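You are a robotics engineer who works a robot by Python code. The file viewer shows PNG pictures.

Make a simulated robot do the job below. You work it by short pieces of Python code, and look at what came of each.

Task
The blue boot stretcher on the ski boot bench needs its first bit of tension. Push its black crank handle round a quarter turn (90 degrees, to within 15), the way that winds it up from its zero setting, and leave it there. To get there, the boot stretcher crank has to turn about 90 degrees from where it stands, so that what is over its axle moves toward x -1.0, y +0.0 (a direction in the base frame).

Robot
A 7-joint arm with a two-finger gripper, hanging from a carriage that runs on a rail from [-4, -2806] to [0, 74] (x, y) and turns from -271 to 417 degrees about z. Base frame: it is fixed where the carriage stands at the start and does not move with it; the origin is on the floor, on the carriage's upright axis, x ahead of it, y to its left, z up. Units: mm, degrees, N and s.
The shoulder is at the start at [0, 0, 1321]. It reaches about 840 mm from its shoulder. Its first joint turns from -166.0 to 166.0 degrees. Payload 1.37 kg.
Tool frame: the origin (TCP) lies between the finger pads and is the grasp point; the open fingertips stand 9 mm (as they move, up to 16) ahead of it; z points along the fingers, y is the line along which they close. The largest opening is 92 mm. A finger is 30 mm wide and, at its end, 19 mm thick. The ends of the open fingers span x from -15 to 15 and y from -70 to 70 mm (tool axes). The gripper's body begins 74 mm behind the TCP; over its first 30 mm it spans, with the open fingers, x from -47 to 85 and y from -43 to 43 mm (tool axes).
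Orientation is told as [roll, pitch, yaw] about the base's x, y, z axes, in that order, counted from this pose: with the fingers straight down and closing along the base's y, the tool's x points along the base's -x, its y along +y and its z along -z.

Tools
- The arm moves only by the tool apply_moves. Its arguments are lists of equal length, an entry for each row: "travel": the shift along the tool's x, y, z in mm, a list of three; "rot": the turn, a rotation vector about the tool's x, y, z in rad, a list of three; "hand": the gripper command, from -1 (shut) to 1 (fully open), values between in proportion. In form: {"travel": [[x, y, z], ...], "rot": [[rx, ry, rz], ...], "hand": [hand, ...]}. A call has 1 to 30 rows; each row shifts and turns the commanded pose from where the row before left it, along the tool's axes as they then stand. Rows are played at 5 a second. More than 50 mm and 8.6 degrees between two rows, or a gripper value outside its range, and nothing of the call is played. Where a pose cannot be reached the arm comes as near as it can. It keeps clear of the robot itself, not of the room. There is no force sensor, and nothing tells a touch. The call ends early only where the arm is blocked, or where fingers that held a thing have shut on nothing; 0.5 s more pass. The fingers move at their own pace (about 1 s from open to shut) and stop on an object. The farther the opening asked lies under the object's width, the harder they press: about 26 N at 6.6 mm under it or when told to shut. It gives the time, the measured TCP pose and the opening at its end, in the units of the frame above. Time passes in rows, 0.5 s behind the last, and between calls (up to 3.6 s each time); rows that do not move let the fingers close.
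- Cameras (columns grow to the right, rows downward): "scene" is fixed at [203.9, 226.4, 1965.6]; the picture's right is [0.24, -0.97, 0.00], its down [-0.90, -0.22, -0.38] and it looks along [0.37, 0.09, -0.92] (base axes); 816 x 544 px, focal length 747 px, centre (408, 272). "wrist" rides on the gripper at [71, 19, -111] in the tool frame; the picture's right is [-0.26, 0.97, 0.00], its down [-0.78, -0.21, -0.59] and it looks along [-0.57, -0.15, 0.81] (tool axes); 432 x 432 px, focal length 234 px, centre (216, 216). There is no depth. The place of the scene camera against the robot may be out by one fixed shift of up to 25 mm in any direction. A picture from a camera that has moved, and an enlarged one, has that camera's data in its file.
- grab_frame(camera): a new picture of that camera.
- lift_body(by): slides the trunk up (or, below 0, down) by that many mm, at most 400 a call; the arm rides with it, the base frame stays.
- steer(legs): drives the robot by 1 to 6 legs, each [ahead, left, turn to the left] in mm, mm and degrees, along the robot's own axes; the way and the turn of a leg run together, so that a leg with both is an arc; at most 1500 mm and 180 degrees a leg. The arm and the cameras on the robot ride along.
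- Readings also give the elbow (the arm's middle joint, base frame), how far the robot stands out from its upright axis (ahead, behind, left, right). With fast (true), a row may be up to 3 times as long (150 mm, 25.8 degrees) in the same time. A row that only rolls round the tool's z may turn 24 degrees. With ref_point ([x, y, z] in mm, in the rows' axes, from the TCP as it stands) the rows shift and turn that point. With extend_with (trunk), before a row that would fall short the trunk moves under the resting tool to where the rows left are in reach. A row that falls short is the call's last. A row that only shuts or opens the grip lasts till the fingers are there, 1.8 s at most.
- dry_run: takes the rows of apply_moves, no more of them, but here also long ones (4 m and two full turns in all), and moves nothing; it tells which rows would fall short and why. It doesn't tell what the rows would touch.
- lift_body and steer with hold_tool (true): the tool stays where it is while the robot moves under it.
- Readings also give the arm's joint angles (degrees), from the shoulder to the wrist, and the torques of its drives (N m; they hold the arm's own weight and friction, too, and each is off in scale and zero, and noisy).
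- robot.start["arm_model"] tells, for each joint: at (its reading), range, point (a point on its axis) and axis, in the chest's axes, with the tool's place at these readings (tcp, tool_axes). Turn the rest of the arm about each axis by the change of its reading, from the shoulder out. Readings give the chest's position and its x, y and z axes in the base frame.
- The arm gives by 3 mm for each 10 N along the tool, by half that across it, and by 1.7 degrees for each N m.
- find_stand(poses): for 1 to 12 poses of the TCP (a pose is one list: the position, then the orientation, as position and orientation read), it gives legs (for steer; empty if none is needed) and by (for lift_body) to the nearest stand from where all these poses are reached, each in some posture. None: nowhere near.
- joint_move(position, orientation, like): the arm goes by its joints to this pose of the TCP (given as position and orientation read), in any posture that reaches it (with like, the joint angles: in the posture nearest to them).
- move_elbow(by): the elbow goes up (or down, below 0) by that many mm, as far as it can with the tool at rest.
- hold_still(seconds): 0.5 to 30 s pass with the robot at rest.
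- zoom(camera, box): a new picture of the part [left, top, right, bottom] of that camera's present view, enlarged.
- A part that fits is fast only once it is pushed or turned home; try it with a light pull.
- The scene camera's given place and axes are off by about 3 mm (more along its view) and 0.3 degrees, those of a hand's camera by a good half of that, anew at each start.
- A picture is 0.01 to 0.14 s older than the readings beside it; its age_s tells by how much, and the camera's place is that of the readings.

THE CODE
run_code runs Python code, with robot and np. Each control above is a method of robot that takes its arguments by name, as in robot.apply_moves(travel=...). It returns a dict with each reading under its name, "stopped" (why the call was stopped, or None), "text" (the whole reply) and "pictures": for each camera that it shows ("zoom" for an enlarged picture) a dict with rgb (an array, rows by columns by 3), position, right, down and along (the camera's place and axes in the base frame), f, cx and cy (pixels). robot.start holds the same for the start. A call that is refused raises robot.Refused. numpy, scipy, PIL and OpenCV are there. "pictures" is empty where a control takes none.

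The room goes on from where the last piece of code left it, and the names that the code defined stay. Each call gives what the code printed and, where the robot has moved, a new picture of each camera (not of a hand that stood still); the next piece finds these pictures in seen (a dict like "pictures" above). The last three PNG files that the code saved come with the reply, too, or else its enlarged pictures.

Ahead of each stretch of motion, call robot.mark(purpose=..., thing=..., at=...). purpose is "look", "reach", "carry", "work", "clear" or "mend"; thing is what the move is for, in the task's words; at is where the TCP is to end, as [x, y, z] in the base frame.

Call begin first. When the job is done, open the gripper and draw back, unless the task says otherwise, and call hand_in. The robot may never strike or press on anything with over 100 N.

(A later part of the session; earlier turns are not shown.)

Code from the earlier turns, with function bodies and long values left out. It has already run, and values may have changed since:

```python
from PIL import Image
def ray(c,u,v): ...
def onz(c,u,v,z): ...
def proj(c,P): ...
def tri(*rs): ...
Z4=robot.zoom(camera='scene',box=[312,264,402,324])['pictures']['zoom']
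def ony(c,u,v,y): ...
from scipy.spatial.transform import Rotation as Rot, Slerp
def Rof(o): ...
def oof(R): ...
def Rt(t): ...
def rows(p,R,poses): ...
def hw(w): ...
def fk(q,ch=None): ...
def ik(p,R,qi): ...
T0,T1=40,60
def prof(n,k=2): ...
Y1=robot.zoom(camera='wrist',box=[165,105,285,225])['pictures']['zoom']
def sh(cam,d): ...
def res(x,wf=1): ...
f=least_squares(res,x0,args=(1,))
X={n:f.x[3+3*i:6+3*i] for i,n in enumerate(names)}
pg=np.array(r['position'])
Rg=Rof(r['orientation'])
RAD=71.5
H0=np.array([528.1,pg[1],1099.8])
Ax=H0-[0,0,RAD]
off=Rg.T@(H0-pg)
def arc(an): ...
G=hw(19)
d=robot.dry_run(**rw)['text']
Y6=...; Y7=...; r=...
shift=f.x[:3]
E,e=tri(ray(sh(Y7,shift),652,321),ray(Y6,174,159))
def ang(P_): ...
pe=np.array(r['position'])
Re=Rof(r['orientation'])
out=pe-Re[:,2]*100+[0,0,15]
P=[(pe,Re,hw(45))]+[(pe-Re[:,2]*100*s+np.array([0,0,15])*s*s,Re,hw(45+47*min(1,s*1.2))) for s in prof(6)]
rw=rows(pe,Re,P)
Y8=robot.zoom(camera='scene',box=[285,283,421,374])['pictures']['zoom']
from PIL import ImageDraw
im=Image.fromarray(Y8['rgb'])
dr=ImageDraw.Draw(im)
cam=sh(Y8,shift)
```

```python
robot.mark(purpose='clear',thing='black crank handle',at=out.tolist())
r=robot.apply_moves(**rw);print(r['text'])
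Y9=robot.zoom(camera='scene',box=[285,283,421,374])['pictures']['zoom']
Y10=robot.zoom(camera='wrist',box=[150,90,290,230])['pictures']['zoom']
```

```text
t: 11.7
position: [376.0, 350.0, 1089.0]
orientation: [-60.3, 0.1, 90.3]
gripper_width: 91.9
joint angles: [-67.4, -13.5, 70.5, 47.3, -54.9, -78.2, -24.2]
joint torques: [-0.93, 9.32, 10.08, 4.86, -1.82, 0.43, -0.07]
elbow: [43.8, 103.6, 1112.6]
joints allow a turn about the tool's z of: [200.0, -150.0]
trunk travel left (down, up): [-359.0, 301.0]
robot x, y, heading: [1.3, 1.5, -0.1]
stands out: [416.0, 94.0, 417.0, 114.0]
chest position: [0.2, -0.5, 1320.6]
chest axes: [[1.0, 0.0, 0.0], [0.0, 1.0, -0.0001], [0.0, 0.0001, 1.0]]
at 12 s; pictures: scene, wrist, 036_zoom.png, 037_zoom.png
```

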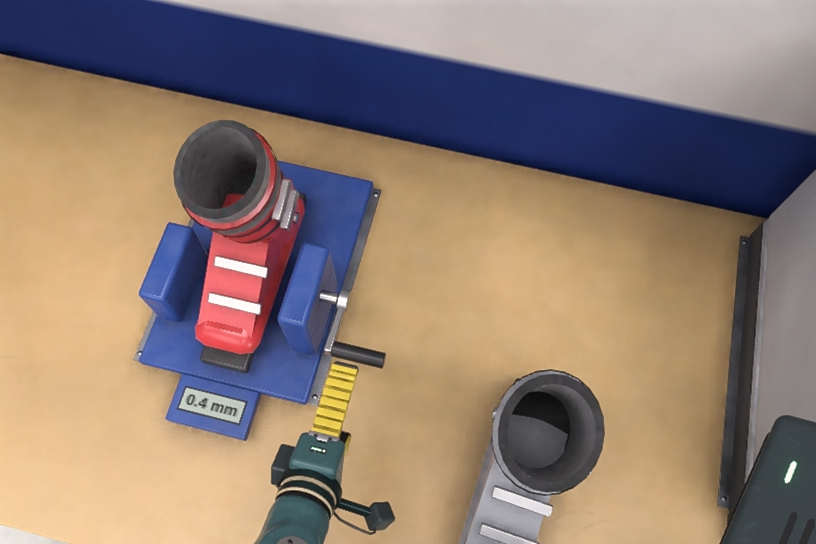

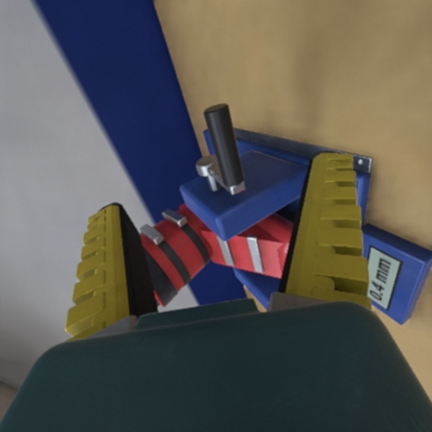

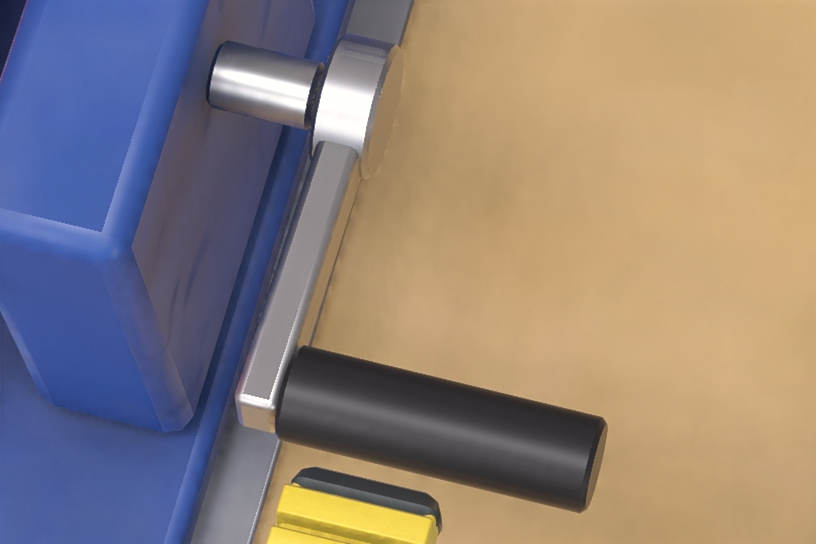

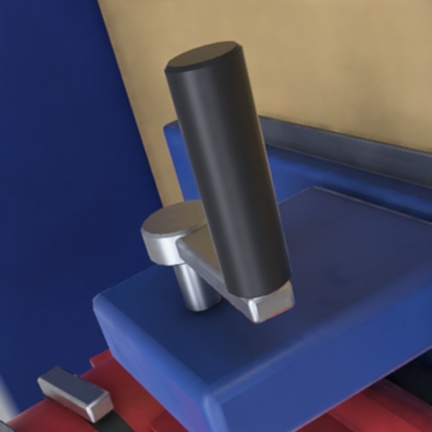

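```python
E,e=tri(ray(sh(Y9,shift),596,465),ray(Y10,203,55));Hb,e2=tri(ray(Y1,329,193),ray(Y10,177,217),ray(sh(Y9,shift),384,111))
print(E,e,Hb,e2)
X['hub']=Hb;print('turned',ang(E)-ang(X['end']))
```

```text
[ 457.4  317.8 1035.2] [np.float64(1.1929760133893008), np.float64(1.1929760133892076)] [ 528.   385.6 1027.8] [np.float64(1.0934373789287892), np.float64(1.256147585337663), np.float64(0.6031447282409722)]
turned 84.4080416279226
at 12 s; pictures: none, as the robot has not moved
```

Request:
hand_in()

```text
Handed in.
```

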